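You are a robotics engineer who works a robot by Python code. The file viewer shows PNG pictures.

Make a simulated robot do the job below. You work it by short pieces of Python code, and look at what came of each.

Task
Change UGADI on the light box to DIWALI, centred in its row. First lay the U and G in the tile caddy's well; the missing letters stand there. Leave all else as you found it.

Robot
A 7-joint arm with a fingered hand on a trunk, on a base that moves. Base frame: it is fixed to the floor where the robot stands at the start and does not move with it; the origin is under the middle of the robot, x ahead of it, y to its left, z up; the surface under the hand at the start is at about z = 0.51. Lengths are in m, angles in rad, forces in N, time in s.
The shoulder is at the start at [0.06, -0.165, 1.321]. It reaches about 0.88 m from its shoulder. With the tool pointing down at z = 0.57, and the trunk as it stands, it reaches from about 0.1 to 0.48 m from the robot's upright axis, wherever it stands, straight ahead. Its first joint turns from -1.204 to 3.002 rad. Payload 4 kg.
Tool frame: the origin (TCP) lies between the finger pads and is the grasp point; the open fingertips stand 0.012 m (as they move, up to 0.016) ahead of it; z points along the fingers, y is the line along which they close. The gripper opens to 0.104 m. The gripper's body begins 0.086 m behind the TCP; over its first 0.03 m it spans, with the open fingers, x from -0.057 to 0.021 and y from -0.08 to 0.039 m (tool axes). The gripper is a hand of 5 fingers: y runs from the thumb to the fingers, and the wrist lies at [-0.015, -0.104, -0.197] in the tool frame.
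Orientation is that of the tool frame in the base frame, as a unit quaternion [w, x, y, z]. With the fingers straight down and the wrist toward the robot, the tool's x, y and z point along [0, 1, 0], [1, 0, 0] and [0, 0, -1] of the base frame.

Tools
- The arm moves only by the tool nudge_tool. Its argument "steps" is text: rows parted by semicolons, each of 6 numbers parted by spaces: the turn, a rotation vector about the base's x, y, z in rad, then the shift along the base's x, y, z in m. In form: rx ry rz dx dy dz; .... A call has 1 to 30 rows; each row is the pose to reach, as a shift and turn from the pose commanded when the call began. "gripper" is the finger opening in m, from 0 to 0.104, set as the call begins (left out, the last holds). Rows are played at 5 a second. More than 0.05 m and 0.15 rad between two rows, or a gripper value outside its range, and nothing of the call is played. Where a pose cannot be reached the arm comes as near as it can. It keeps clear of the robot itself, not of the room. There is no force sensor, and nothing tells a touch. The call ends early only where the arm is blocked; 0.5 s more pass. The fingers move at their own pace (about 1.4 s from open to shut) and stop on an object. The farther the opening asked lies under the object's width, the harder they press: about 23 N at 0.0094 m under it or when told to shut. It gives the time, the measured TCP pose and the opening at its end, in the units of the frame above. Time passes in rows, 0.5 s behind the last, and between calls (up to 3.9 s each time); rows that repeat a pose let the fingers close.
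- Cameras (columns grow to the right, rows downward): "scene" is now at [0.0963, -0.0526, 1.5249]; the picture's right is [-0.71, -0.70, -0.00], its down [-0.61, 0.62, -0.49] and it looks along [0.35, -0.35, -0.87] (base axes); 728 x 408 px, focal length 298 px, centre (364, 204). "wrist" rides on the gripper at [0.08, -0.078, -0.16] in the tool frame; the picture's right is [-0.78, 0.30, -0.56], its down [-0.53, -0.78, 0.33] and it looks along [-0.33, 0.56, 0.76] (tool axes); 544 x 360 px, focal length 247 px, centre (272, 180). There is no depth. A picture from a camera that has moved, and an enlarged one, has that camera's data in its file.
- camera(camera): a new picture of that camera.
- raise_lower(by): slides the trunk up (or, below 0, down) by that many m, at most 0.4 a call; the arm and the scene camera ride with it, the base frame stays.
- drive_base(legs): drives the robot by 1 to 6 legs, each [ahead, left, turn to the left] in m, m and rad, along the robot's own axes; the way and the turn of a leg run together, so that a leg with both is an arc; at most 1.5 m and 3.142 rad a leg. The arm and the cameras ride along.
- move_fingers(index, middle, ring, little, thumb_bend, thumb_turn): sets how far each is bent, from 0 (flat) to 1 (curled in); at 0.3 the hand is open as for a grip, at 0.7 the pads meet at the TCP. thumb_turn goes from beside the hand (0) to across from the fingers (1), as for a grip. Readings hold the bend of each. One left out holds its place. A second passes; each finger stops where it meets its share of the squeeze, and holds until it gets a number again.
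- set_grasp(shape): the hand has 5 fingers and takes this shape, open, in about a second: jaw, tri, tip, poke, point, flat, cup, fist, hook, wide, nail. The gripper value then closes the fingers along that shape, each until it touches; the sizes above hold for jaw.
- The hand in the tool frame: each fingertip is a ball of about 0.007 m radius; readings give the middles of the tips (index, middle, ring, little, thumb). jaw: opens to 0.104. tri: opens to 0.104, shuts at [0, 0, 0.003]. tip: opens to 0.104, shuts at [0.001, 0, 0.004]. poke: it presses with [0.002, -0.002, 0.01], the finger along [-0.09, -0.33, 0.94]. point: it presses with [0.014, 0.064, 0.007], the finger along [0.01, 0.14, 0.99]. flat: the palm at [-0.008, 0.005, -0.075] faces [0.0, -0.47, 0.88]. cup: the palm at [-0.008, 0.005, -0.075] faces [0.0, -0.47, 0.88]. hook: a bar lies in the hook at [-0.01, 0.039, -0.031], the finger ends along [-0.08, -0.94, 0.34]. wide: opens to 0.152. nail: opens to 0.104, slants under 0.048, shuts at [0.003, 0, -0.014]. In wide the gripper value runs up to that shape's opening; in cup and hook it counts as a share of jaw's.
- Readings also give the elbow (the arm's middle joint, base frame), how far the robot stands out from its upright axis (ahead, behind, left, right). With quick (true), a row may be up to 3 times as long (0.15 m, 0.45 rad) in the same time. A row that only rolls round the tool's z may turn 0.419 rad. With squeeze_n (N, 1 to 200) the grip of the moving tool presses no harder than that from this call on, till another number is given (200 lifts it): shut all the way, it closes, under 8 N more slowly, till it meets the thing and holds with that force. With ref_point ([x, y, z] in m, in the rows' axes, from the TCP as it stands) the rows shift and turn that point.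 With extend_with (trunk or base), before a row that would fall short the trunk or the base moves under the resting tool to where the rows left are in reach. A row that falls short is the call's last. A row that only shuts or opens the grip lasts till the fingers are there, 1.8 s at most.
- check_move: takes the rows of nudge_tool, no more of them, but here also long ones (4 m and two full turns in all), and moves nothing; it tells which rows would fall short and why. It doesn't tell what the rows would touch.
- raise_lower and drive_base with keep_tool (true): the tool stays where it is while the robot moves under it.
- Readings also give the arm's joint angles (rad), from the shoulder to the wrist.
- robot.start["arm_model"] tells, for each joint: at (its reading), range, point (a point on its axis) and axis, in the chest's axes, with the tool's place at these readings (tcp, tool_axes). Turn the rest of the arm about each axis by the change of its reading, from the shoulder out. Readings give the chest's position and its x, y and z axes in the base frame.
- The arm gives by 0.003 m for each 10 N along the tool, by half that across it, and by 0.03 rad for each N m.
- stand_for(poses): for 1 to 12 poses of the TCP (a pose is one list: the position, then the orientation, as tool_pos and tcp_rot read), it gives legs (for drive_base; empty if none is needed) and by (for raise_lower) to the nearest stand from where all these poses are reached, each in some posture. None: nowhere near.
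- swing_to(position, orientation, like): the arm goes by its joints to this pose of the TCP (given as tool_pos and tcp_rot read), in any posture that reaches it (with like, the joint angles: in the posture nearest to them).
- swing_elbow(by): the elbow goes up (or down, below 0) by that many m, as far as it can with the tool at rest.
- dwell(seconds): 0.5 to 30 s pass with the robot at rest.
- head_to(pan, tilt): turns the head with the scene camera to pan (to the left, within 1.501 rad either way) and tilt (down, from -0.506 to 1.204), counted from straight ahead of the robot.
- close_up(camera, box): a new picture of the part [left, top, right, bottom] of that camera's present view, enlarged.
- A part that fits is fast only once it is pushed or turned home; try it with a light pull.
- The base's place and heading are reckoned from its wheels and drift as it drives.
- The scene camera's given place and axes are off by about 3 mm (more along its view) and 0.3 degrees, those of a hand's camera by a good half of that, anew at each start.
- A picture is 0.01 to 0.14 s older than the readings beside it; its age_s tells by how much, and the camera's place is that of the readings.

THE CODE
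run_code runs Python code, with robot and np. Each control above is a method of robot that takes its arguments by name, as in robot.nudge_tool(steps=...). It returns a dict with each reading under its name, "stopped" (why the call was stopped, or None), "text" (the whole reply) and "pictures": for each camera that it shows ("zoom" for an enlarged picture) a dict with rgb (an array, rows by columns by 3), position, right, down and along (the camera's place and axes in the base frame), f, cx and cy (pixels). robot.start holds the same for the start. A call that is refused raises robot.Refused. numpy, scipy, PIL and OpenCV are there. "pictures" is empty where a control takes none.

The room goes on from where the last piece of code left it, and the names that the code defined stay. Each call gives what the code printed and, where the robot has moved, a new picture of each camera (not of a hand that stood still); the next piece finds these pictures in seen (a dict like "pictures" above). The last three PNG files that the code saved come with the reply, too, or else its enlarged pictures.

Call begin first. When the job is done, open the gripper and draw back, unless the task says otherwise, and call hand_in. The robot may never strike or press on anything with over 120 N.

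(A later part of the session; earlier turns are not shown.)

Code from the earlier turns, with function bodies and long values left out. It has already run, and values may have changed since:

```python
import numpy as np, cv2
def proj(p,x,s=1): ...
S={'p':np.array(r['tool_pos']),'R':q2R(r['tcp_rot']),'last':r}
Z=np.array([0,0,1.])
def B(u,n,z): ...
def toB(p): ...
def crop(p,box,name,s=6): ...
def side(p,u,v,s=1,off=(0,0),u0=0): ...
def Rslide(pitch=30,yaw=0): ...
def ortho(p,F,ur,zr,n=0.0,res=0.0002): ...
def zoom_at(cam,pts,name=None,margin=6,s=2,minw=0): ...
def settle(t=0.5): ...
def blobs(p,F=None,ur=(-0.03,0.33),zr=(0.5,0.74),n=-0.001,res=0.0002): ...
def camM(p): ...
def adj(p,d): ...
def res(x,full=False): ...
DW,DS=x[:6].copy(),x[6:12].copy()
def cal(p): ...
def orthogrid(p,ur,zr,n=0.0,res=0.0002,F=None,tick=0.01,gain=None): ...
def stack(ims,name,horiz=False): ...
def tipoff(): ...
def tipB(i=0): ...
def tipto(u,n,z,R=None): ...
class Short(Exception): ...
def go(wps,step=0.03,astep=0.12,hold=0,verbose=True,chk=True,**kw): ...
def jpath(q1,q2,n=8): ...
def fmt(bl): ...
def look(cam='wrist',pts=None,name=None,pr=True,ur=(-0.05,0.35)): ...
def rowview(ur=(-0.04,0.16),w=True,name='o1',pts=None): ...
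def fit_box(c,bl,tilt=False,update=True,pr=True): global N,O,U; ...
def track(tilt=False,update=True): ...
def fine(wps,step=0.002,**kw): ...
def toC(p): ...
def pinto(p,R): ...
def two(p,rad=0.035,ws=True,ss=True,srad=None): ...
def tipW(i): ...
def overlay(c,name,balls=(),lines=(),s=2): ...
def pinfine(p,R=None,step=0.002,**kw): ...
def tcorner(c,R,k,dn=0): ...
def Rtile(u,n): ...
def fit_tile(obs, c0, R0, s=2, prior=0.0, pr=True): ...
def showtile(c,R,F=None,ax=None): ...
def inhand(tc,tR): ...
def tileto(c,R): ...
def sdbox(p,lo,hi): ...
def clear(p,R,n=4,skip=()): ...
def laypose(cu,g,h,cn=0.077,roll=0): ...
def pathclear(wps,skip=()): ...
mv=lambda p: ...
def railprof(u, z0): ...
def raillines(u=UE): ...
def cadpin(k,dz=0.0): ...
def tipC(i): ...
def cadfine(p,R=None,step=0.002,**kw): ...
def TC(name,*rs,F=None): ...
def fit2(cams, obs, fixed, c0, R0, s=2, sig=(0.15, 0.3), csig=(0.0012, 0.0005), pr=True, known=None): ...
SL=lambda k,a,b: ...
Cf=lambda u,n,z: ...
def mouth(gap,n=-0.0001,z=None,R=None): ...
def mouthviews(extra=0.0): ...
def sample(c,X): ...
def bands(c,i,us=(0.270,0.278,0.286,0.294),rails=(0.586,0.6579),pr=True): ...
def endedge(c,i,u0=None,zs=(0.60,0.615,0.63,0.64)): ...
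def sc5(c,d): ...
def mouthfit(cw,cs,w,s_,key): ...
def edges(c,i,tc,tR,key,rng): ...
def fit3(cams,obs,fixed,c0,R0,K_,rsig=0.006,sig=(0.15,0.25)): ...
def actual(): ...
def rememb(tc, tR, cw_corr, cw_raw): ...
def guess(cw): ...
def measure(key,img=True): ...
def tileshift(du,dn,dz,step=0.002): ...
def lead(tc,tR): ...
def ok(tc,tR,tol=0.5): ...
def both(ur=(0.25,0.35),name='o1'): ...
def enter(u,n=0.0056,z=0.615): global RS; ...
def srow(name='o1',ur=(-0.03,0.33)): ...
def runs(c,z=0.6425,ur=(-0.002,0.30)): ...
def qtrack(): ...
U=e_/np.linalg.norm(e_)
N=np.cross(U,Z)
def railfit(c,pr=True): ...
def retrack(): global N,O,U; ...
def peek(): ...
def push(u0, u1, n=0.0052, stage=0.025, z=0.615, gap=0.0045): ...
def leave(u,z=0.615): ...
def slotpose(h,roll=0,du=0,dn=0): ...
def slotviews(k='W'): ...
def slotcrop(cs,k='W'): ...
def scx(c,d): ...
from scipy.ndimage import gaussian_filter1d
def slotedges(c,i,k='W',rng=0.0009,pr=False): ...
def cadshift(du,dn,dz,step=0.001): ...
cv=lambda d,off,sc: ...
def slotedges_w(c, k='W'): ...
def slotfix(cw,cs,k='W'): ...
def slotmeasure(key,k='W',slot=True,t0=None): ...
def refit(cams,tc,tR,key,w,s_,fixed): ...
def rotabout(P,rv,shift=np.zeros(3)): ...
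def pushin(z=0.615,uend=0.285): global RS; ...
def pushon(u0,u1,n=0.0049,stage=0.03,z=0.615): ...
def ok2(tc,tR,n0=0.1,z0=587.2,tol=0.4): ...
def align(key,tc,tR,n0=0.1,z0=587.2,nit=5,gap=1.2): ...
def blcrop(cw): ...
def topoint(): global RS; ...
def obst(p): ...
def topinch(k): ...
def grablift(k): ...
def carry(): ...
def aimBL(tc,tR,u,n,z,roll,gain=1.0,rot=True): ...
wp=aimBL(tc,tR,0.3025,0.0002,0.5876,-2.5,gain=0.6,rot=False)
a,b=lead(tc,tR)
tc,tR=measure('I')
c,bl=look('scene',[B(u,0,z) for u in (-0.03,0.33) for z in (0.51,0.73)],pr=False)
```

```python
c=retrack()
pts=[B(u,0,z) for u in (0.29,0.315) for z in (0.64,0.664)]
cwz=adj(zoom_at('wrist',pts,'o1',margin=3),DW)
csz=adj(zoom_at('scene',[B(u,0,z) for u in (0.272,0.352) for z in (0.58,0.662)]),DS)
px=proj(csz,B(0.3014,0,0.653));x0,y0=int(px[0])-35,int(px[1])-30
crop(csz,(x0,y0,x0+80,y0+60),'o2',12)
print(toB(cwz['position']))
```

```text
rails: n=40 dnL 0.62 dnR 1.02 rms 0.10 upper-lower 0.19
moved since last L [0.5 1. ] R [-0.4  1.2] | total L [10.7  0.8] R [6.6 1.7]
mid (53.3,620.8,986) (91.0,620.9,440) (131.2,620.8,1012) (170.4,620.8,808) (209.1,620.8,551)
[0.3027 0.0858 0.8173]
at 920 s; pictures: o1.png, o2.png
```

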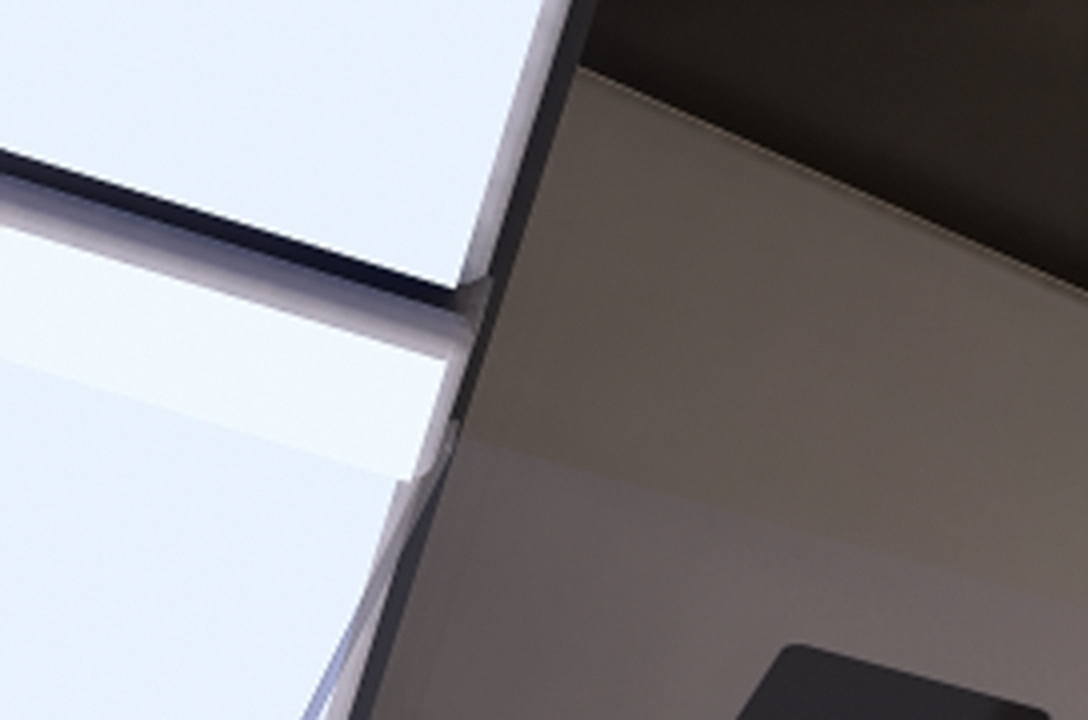

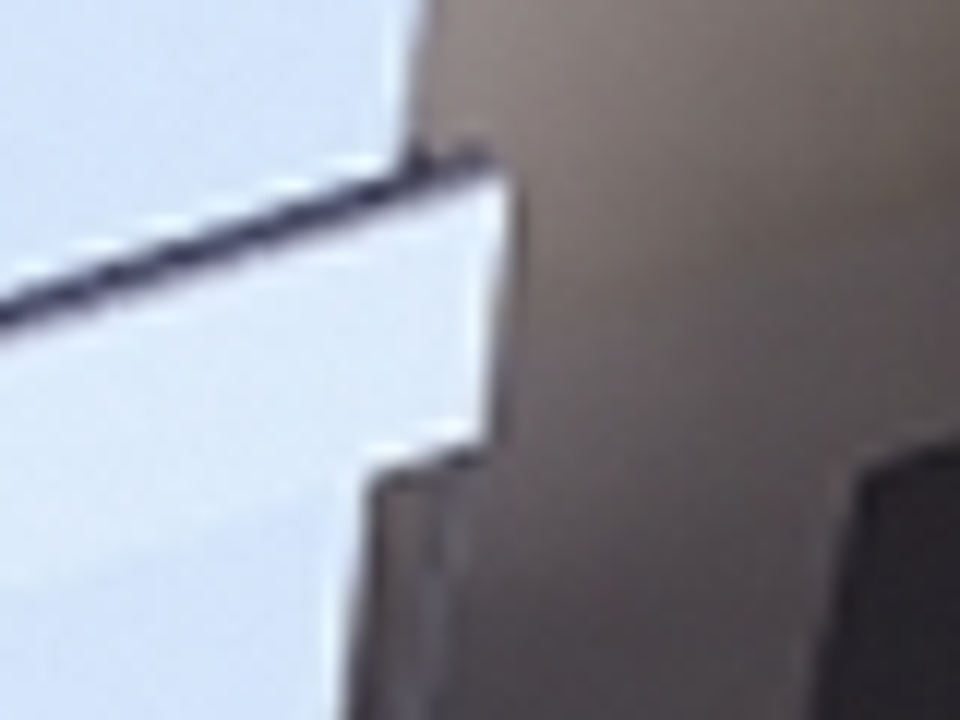

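```python
go([(S['p']+0.0022*U,None)],step=0.001,verbose=False);settle(0.8)
tc,tR=measure('I',img=False);rememb(tc,tR,S['ccams'][0],None)
def leadview(cc,name='o1'):
    stack([orthogrid(c_,(0.292,0.322),(0.582,0.662),0,0.00008) for c_ in cc],name,True)
leadview(S['ccams'])
def ridge(c,z,u0,rng=0.0018):
    us=np.arange(u0-rng,u0+rng,0.00003)
    g=np.mean([sample(c,[B(u+0.04*dz,0,z+dz) for u in us]) for dz in np.linspace(-0.002,0.002,9)],0)
    d=-gaussian_filter1d(g,8,order=2,mode='nearest');k_=np.argmax(d[15:-15])+15;return us[k_],d[k_]
def leadn(cc,tc,tR,zs=(0.646,0.638,0.630,0.620,0.613)):
    a,b=[toB(tcorner(tc,tR,j)) for j in ('TL','BL')];out=[]
    for z in zs:
        u0=b[0]+(a[0]-b[0])*(z-b[2])/(a[2]-b[2])
        (uw,qw),(us_,qs)=ridge(cc[0],z,u0),ridge(cc[1],z,u0+0.0004)
        pw,ps=toB(cc[0]['position']),toB(cc[1]['position'])
        kw,ks=(uw-pw[0])/pw[1],(us_-ps[0])/ps[1]
        n=(us_-uw)/(ks-kw);out.append((z,round(uw*1000,2),round(us_*1000,2),round(n*1000,2),round(qw,3),round(qs,3)))
    for o in out: print([float(x) for x in o])
    return out
_=leadn(S['ccams'],tc,tR)
```

```text
nobs 12 12 22 chi rms 0.56 max 2.8
  nobs 12 12 22 chi rms 0.54 max 2.6
  TL [302.9  -0.6 653.1]  TR [337.2  -1.  651.7]  BR [334.4  -1.1 585.1]  BL [300.2  -0.7 586.5]
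  rot about u,n,z deg [ 0.11 -2.37  0.75]
[0.646, 302.49, 303.4, 1.27, 0.255, 0.029]
[0.638, 301.08, 302.83, 2.4, 0.261, 0.053]
[0.63, 301.07, 302.37, 1.78, 0.211, 0.054]
[0.62, 300.33, 301.63, 1.76, 0.212, 0.077]
[0.613, 300.34, 301.37, 1.4, 0.214, 0.091]
at 921 s; pictures: scene, wrist, w1.png, s1.png, o1.png
```

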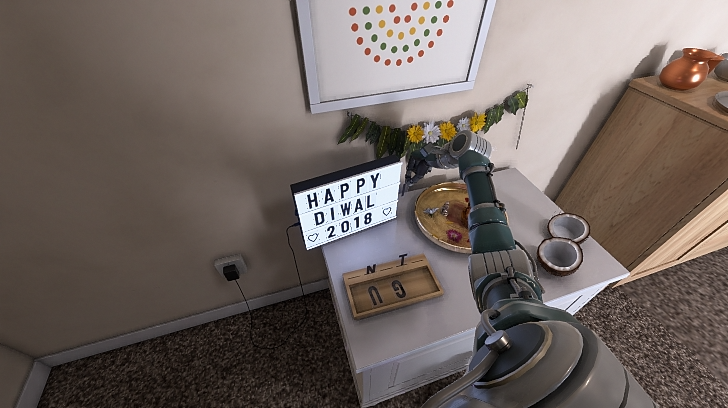

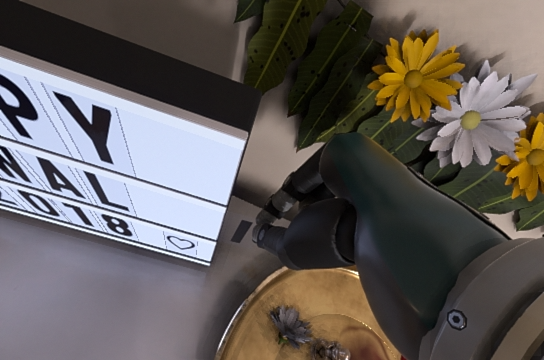

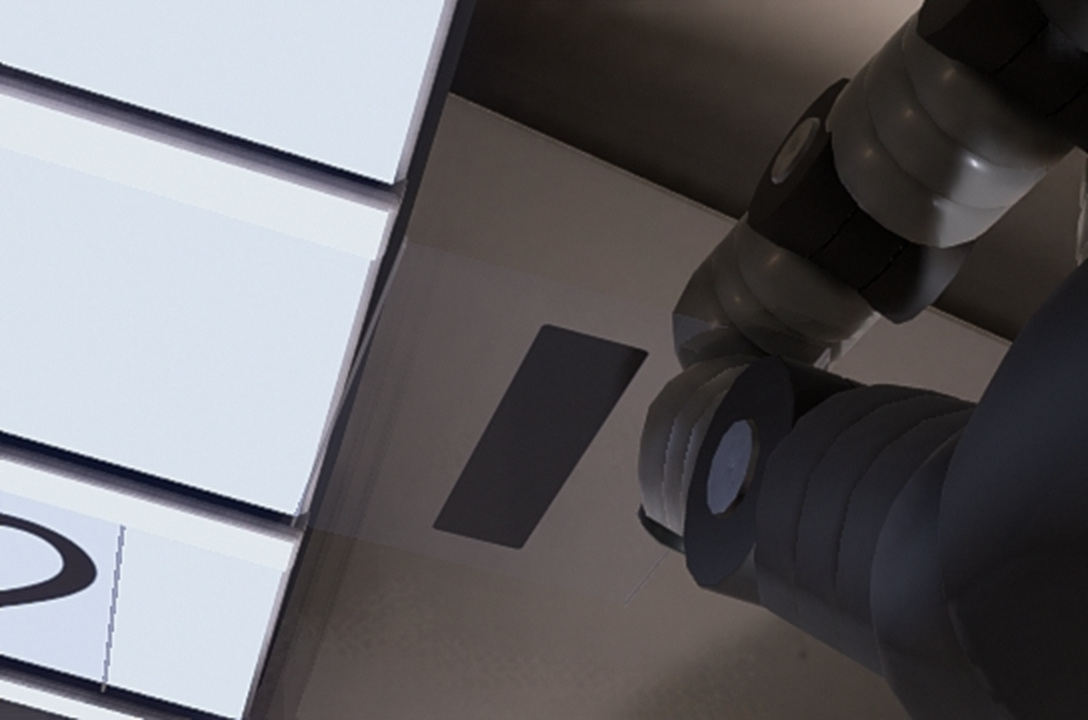

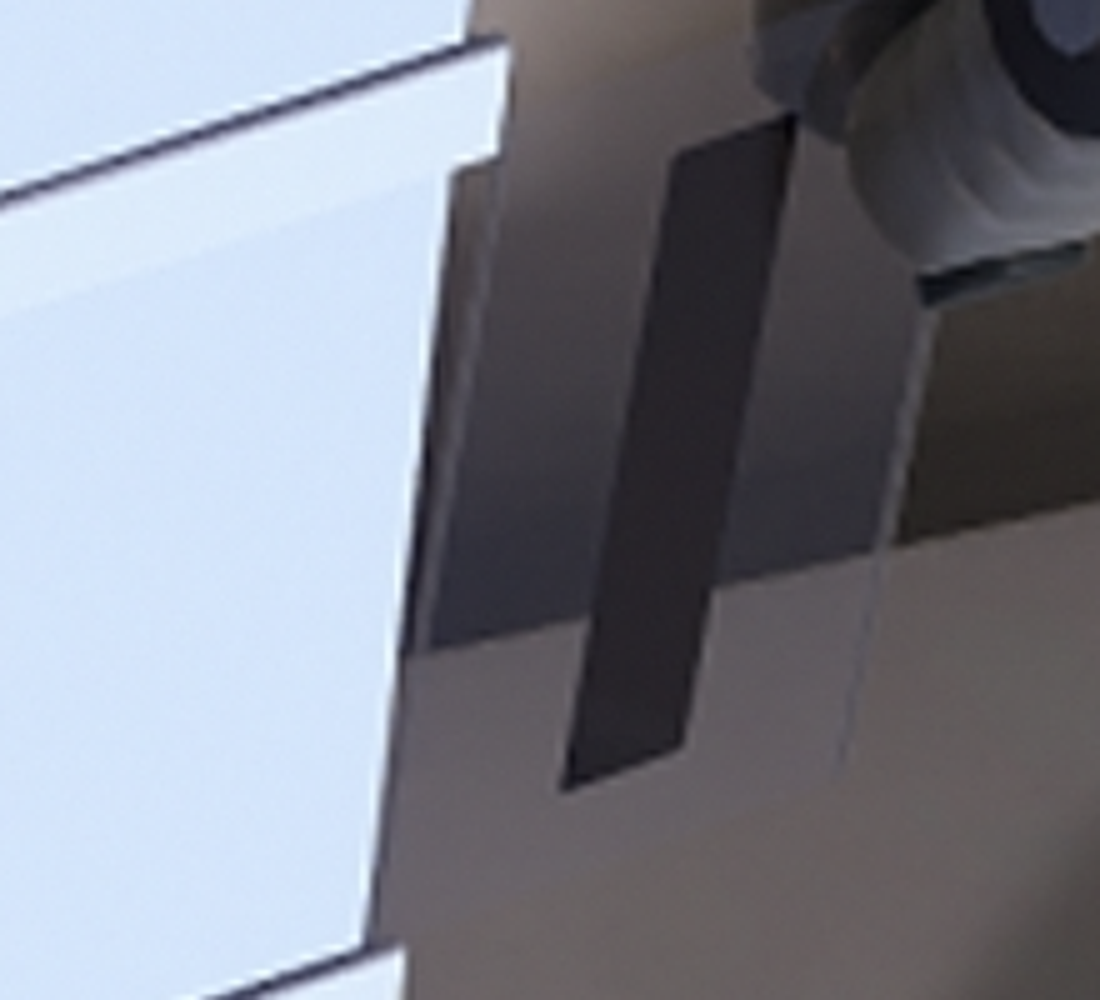

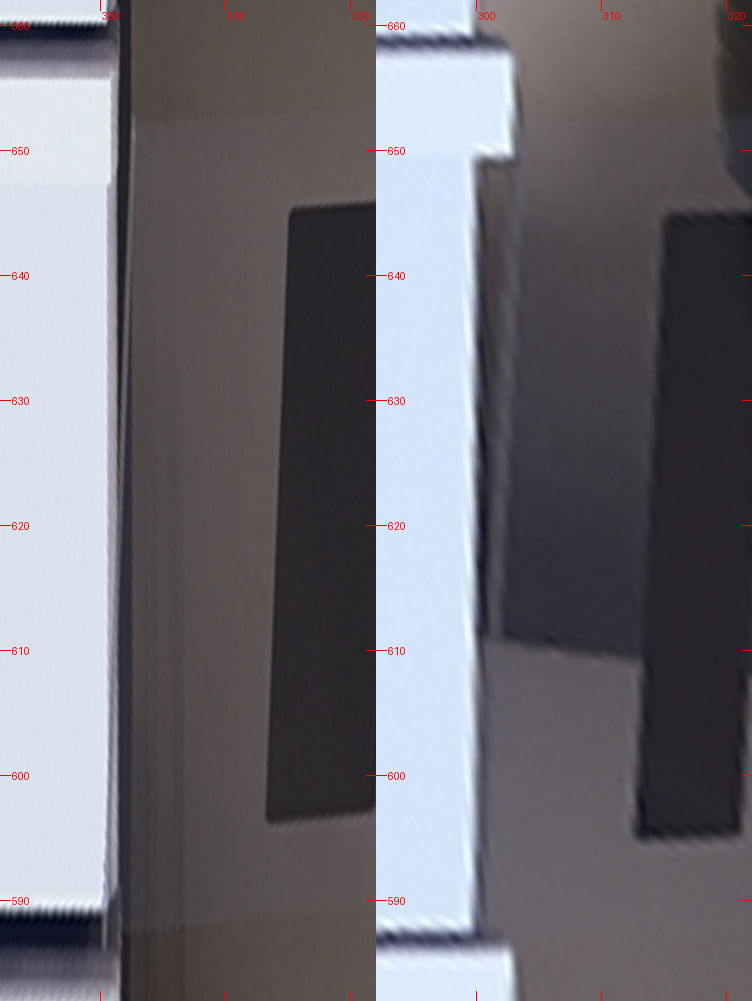

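```python
P=tcorner(tc,tR,'BL')
wp=rotabout(P,-U*np.radians(0.85)-Z*np.radians(1.5),0.0004*Z)
print((toB(wp[0])-toB(S['p']))*1000)
go([wp],step=0.0007,astep=0.008,verbose=False);settle(0.8)
tc,tR=measure('I',img=False);rememb(tc,tR,S['ccams'][0],None)
leadview(S['ccams']);_=leadn(S['ccams'],tc,tR,zs=(0.646,0.642,0.638))
```

```text
[-0.0398 -0.0443  0.4225]
  nobs 12 12 22 chi rms 0.55 max 2.6
  nobs 12 12 22 chi rms 0.54 max 2.5
  TL [303.   -1.1 654.1]  TR [337.2  -0.7 652.6]  BR [334.4   0.7 586. ]  BL [300.2   0.3 587.4]
  rot about u,n,z deg [-1.23 -2.41 -0.67]
[0.646, 302.45, 302.85, 0.57, 0.258, 0.025]
[0.642, 302.34, 302.56, 0.31, 0.292, 0.047]
[0.638, 302.23, 302.36, 0.18, 0.288, 0.049]
at 923 s; pictures: scene, wrist, w1.png, s1.png, o1.png
```

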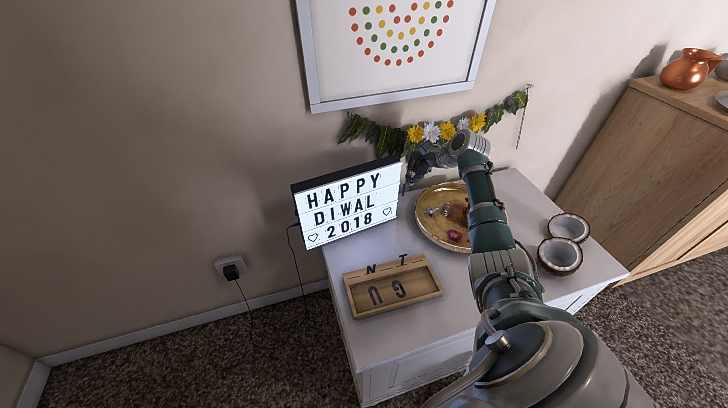

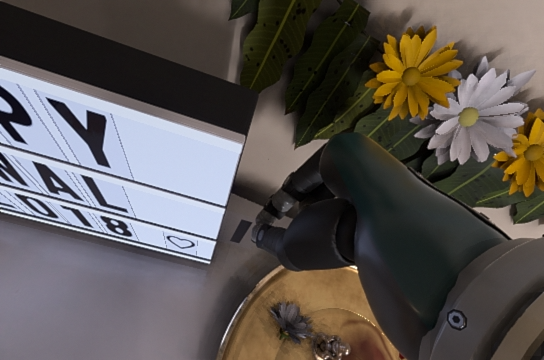

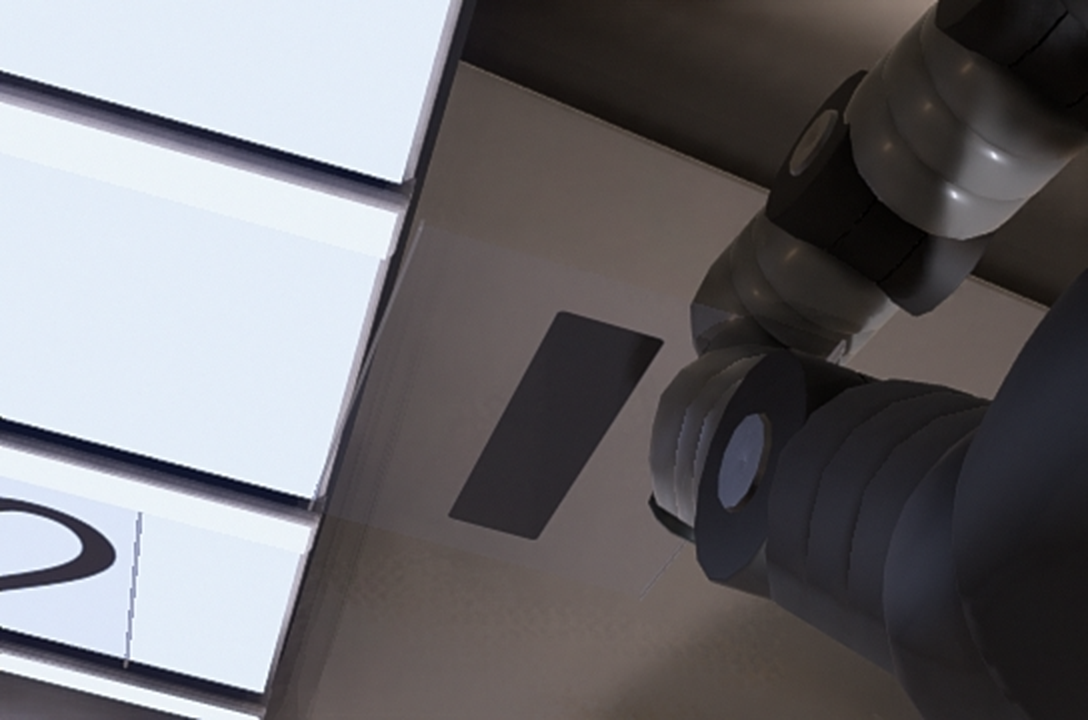

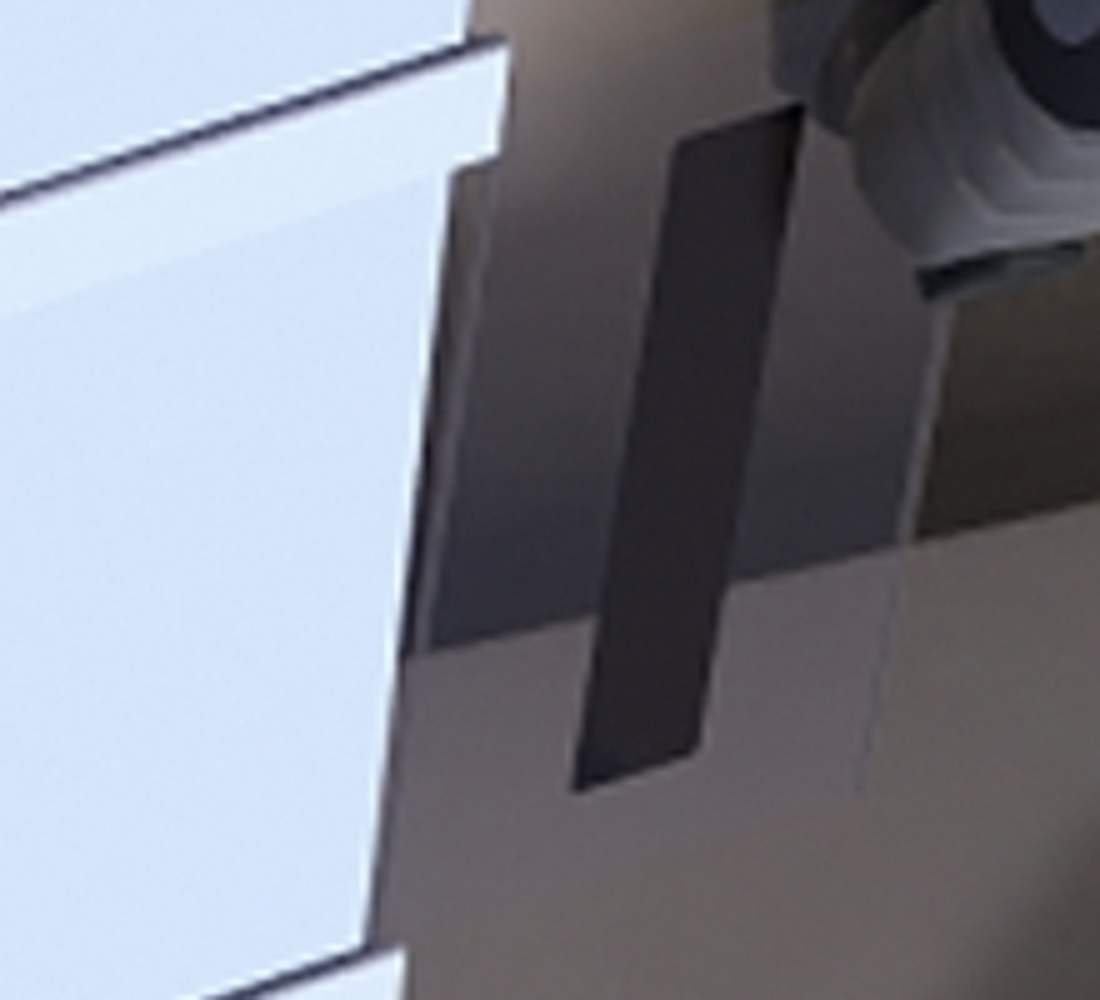

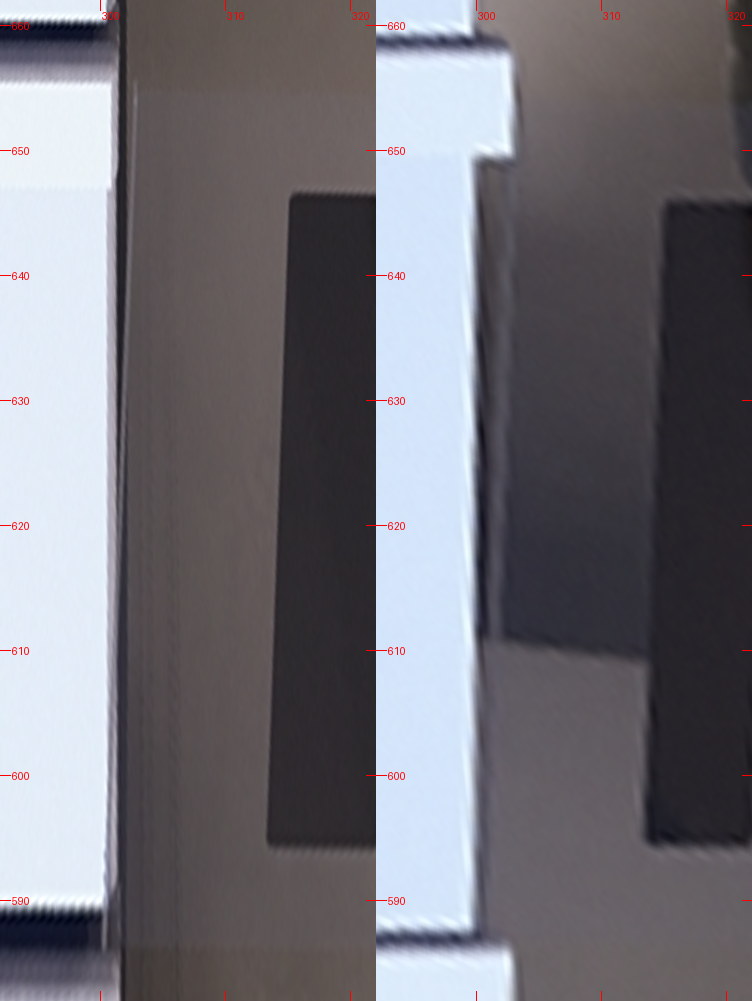

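```python
go([(S['p']-0.0007*Z,None),(S['p']-0.0007*Z,None),(S['p']-0.0007*Z-0.0028*U,None)],step=0.0007,verbose=False);settle(0.8)
tc,tR=measure('I',img=False);rememb(tc,tR,S['ccams'][0],None)
c,bl=look('scene',[B(u,0,z) for u in (-0.03,0.33) for z in (0.51,0.73)],pr=False);fit_box(c,bl,False,False)
leadview(S['ccams'])
```

```text
nobs 12 12 22 chi rms 2.93 max 11.6
  nobs 12 12 22 chi rms 2.93 max 11.7
  TL [301.2  -1.4 653. ]  TR [335.4  -1.  651.3]  BR [332.2   0.1 584.7]  BL [298.   -0.3 586.3]
  rot about u,n,z deg [-0.93 -2.76 -0.6 ]
box: n=9 du -0.0 dnL -0.6 dnR -1.0 tilt(mm at row) 0.0 rms 0.57 | total L [11.3  0.7] R [7.5 1.6]
at 925 s; pictures: scene, wrist, w1.png, s1.png, o1.png
```

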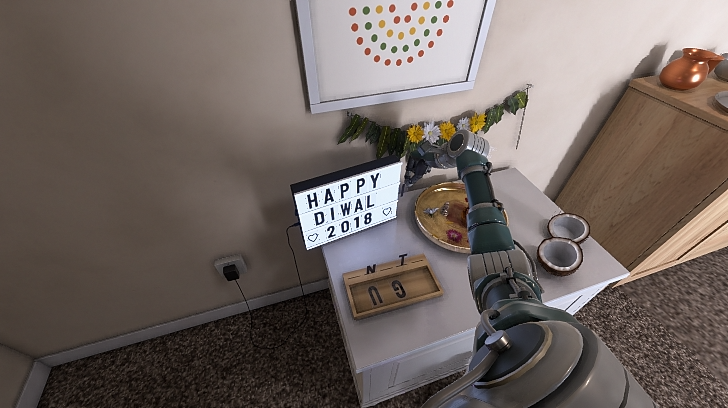

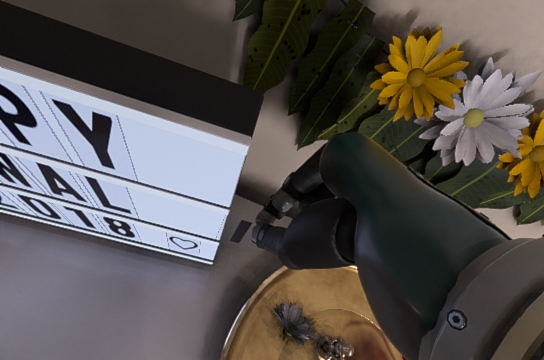

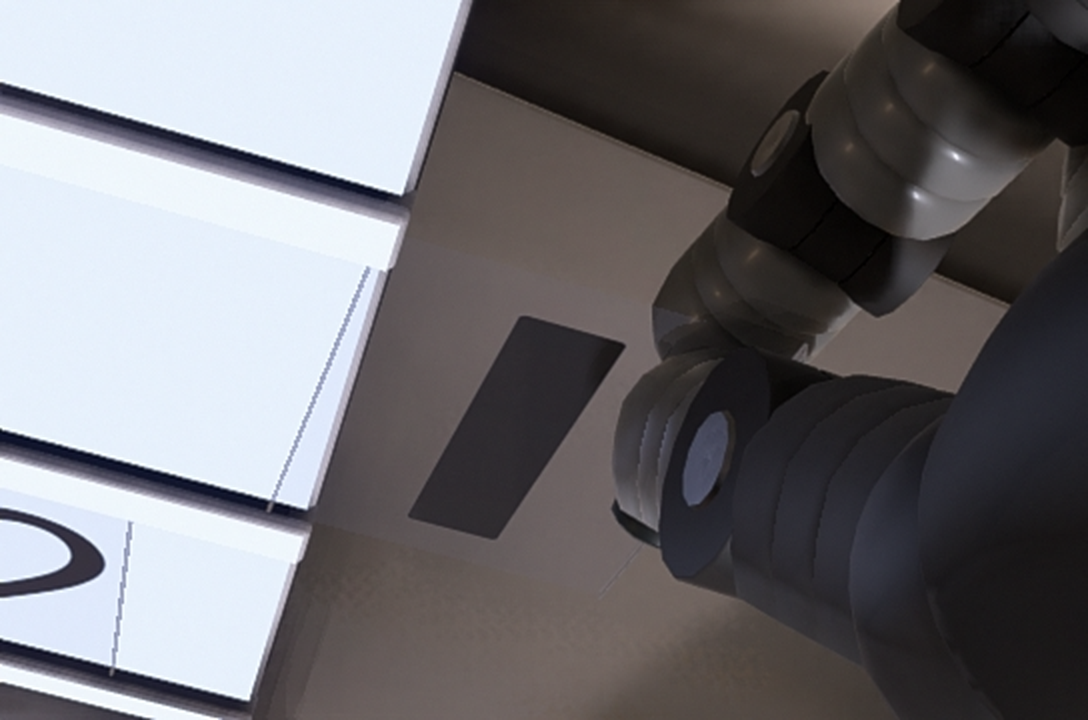

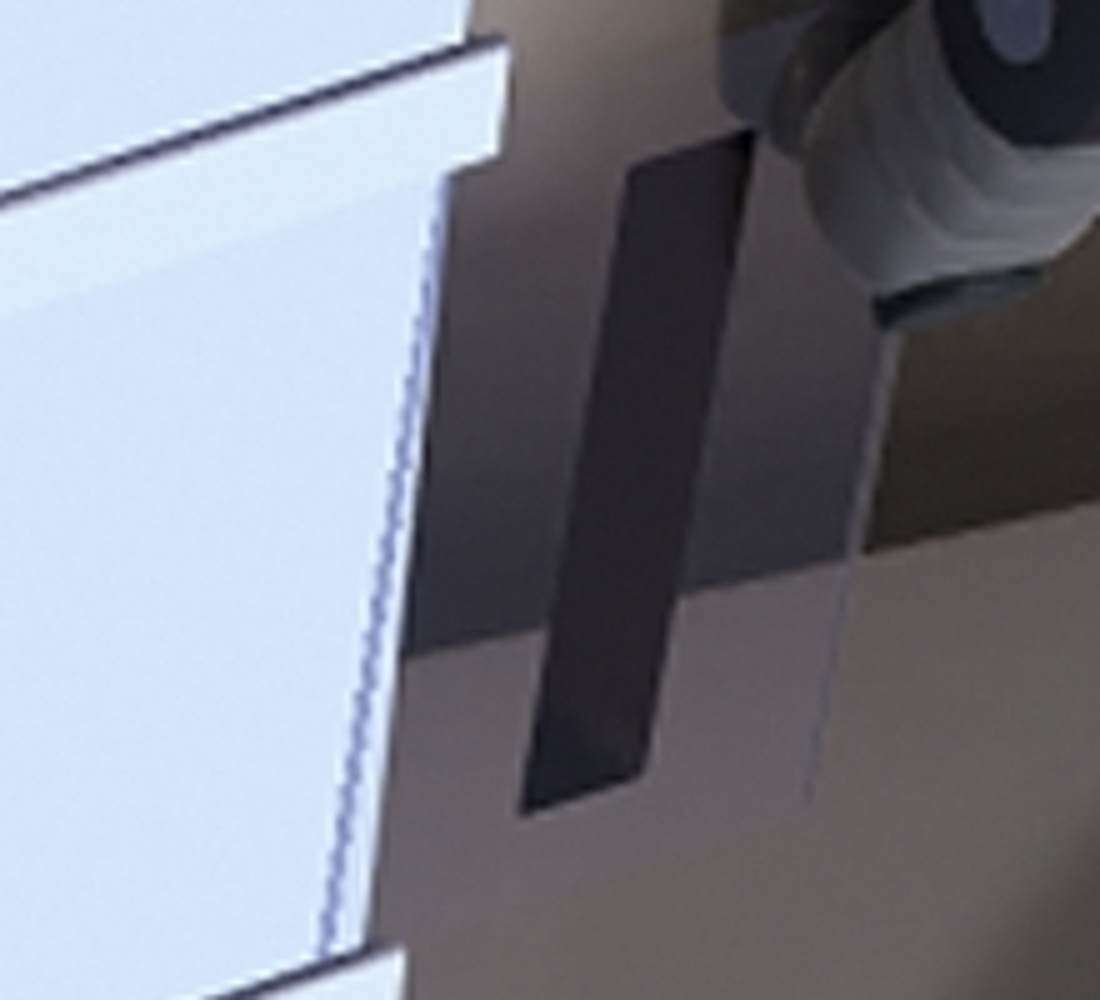

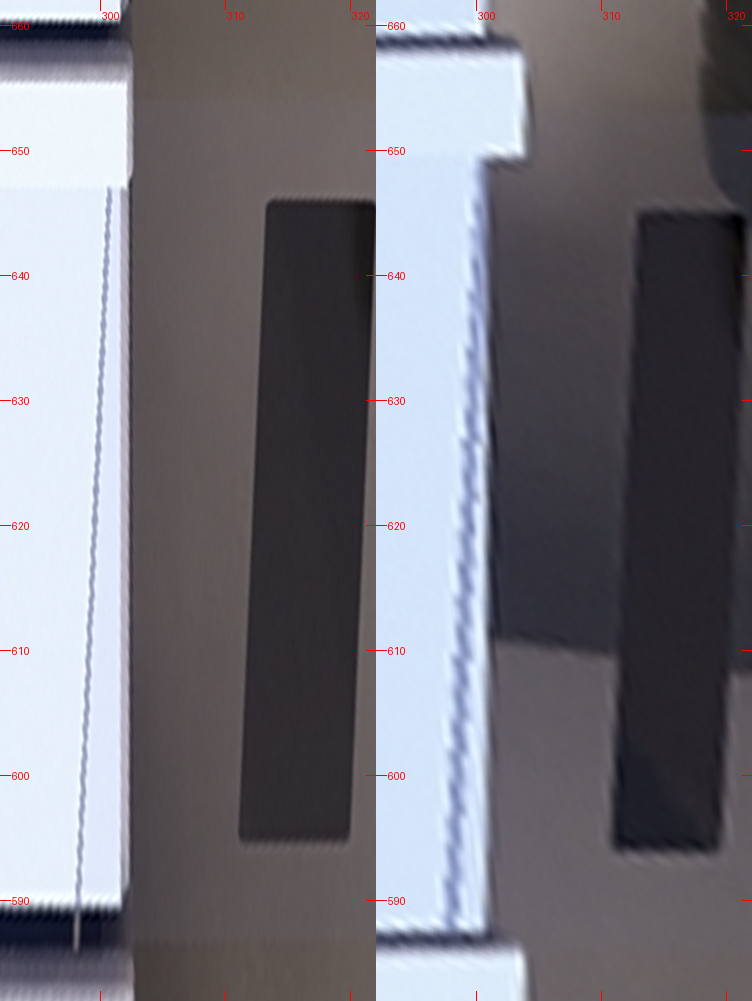

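```python
P=tcorner(tc,tR,'BL')
wp=rotabout(P,N*np.radians(2.3)+U*np.radians(0.4),0.0004*Z-0.002*U)
go([wp],step=0.0008,astep=0.008,verbose=False);settle(0.7)
cw,cs=mouthviews();stack([orthogrid(c_,(0.27,0.35),(0.575,0.665),0,0.000125) for c_ in (cw,cs)],'o1',True);print(tipB(0),tipB(4))
```

```text
[322.9423  -4.4958 645.0572] [324.0071   7.0775 645.5737]
at 927 s; pictures: scene, wrist, w1.png, s1.png, o1.png
```

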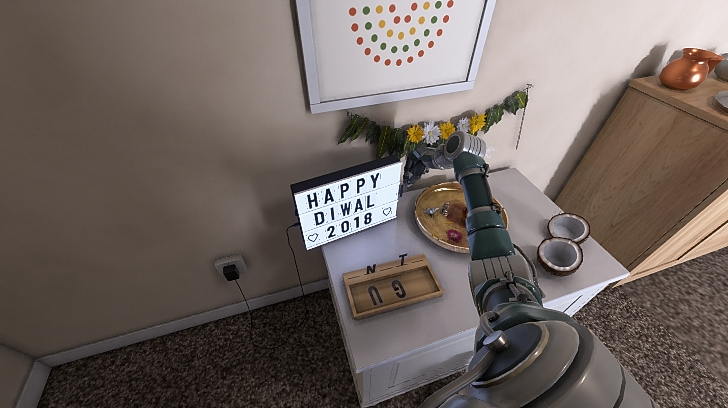

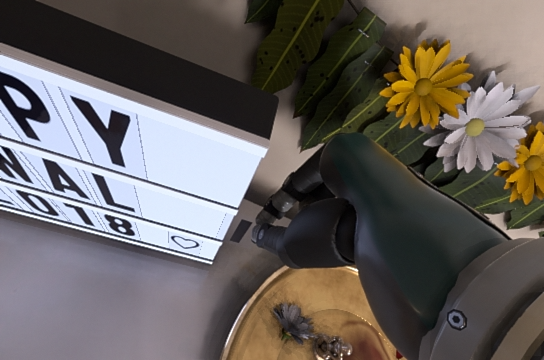

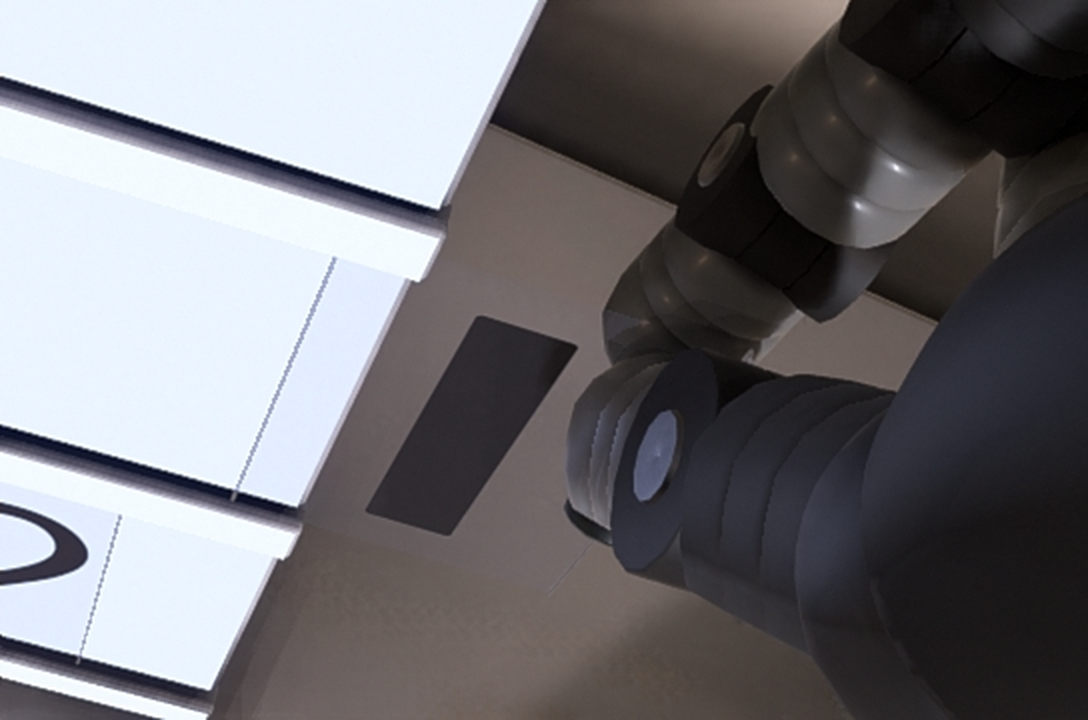

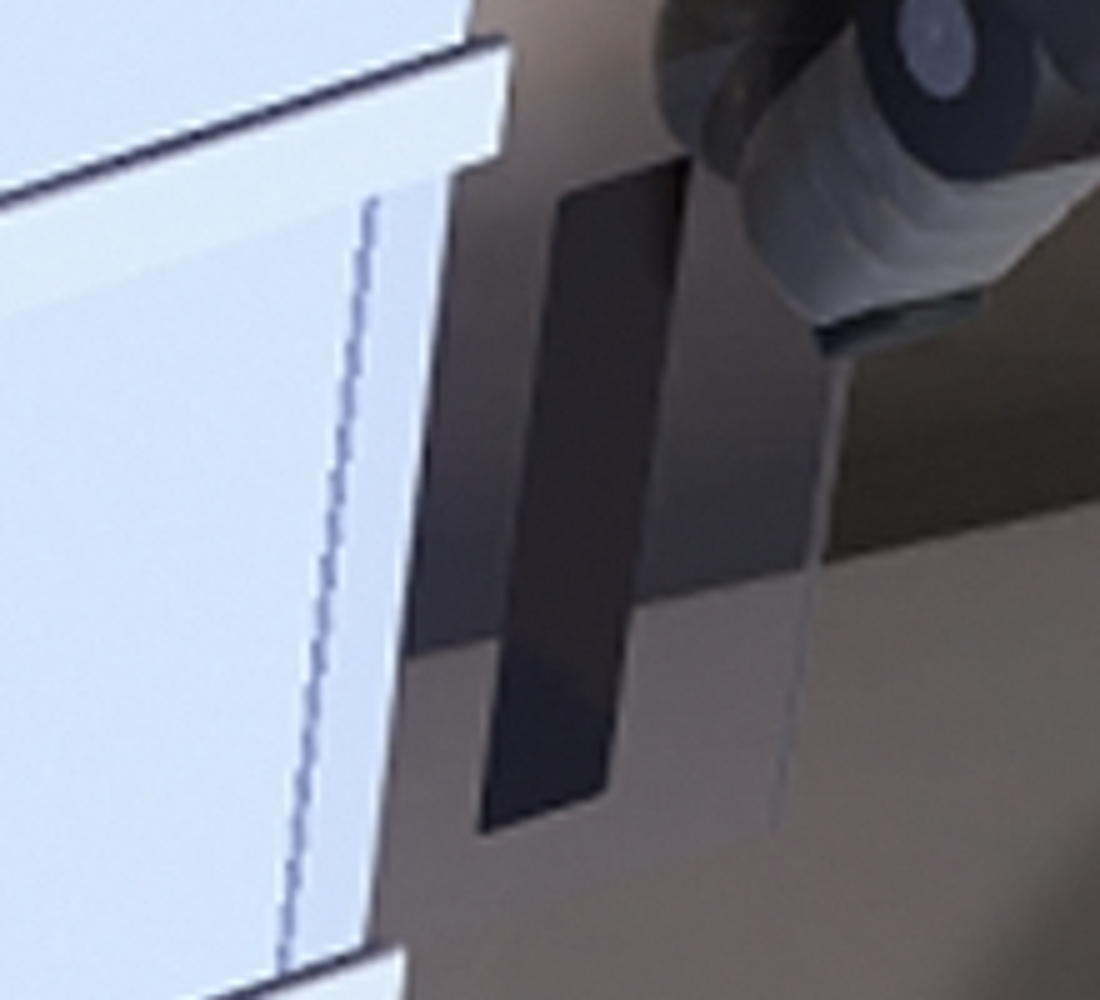

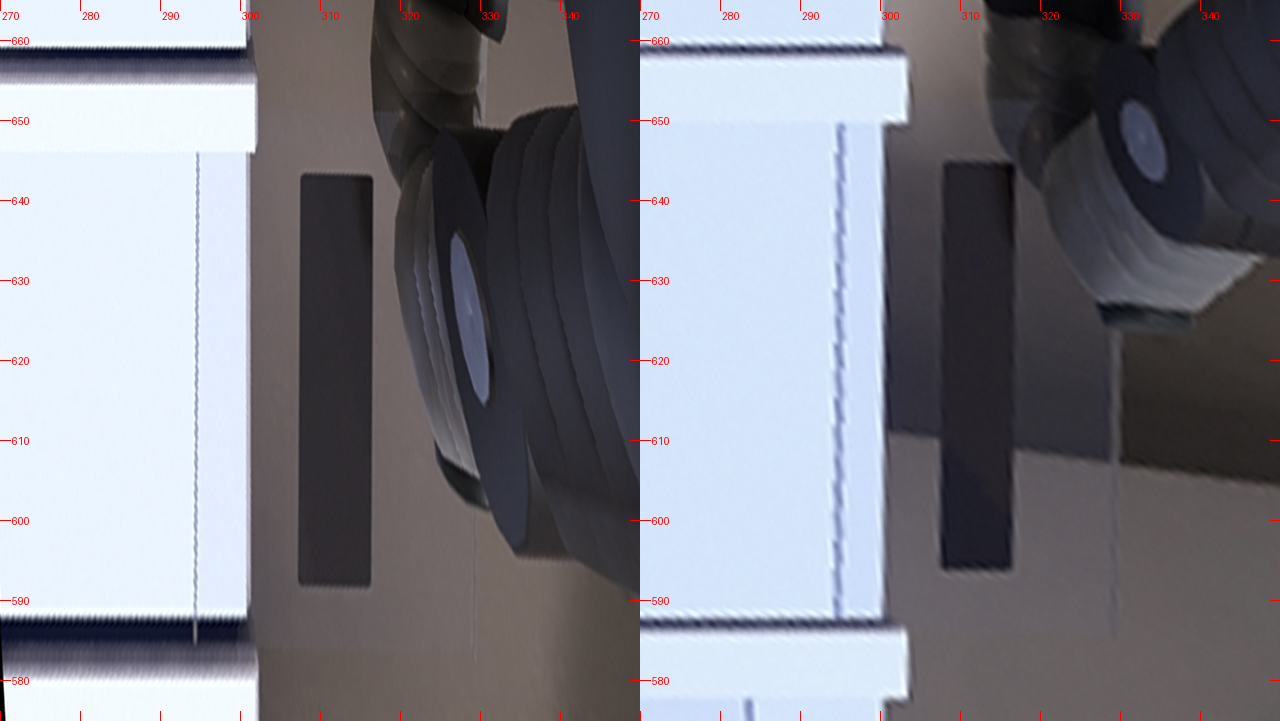

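```python
tileshift(-0.004,-0.0003,0.0005,step=0.001)
tileshift(-0.0098,0,0,step=0.001)
cw,cs=mouthviews();stack([orthogrid(c_,(0.27,0.35),(0.575,0.665),0,0.000125) for c_ in (cw,cs)],'o1',True);print(tipB(0),tipB(4))
```

```text
errB [ 0.8  0.5 -1.2]
errB [-0.8 -0.1 -1.1]
[309.0007  -6.1627 645.9644] [309.2457   6.0956 646.1241]
at 932 s; pictures: scene, wrist, w1.png, s1.png, o1.png
```

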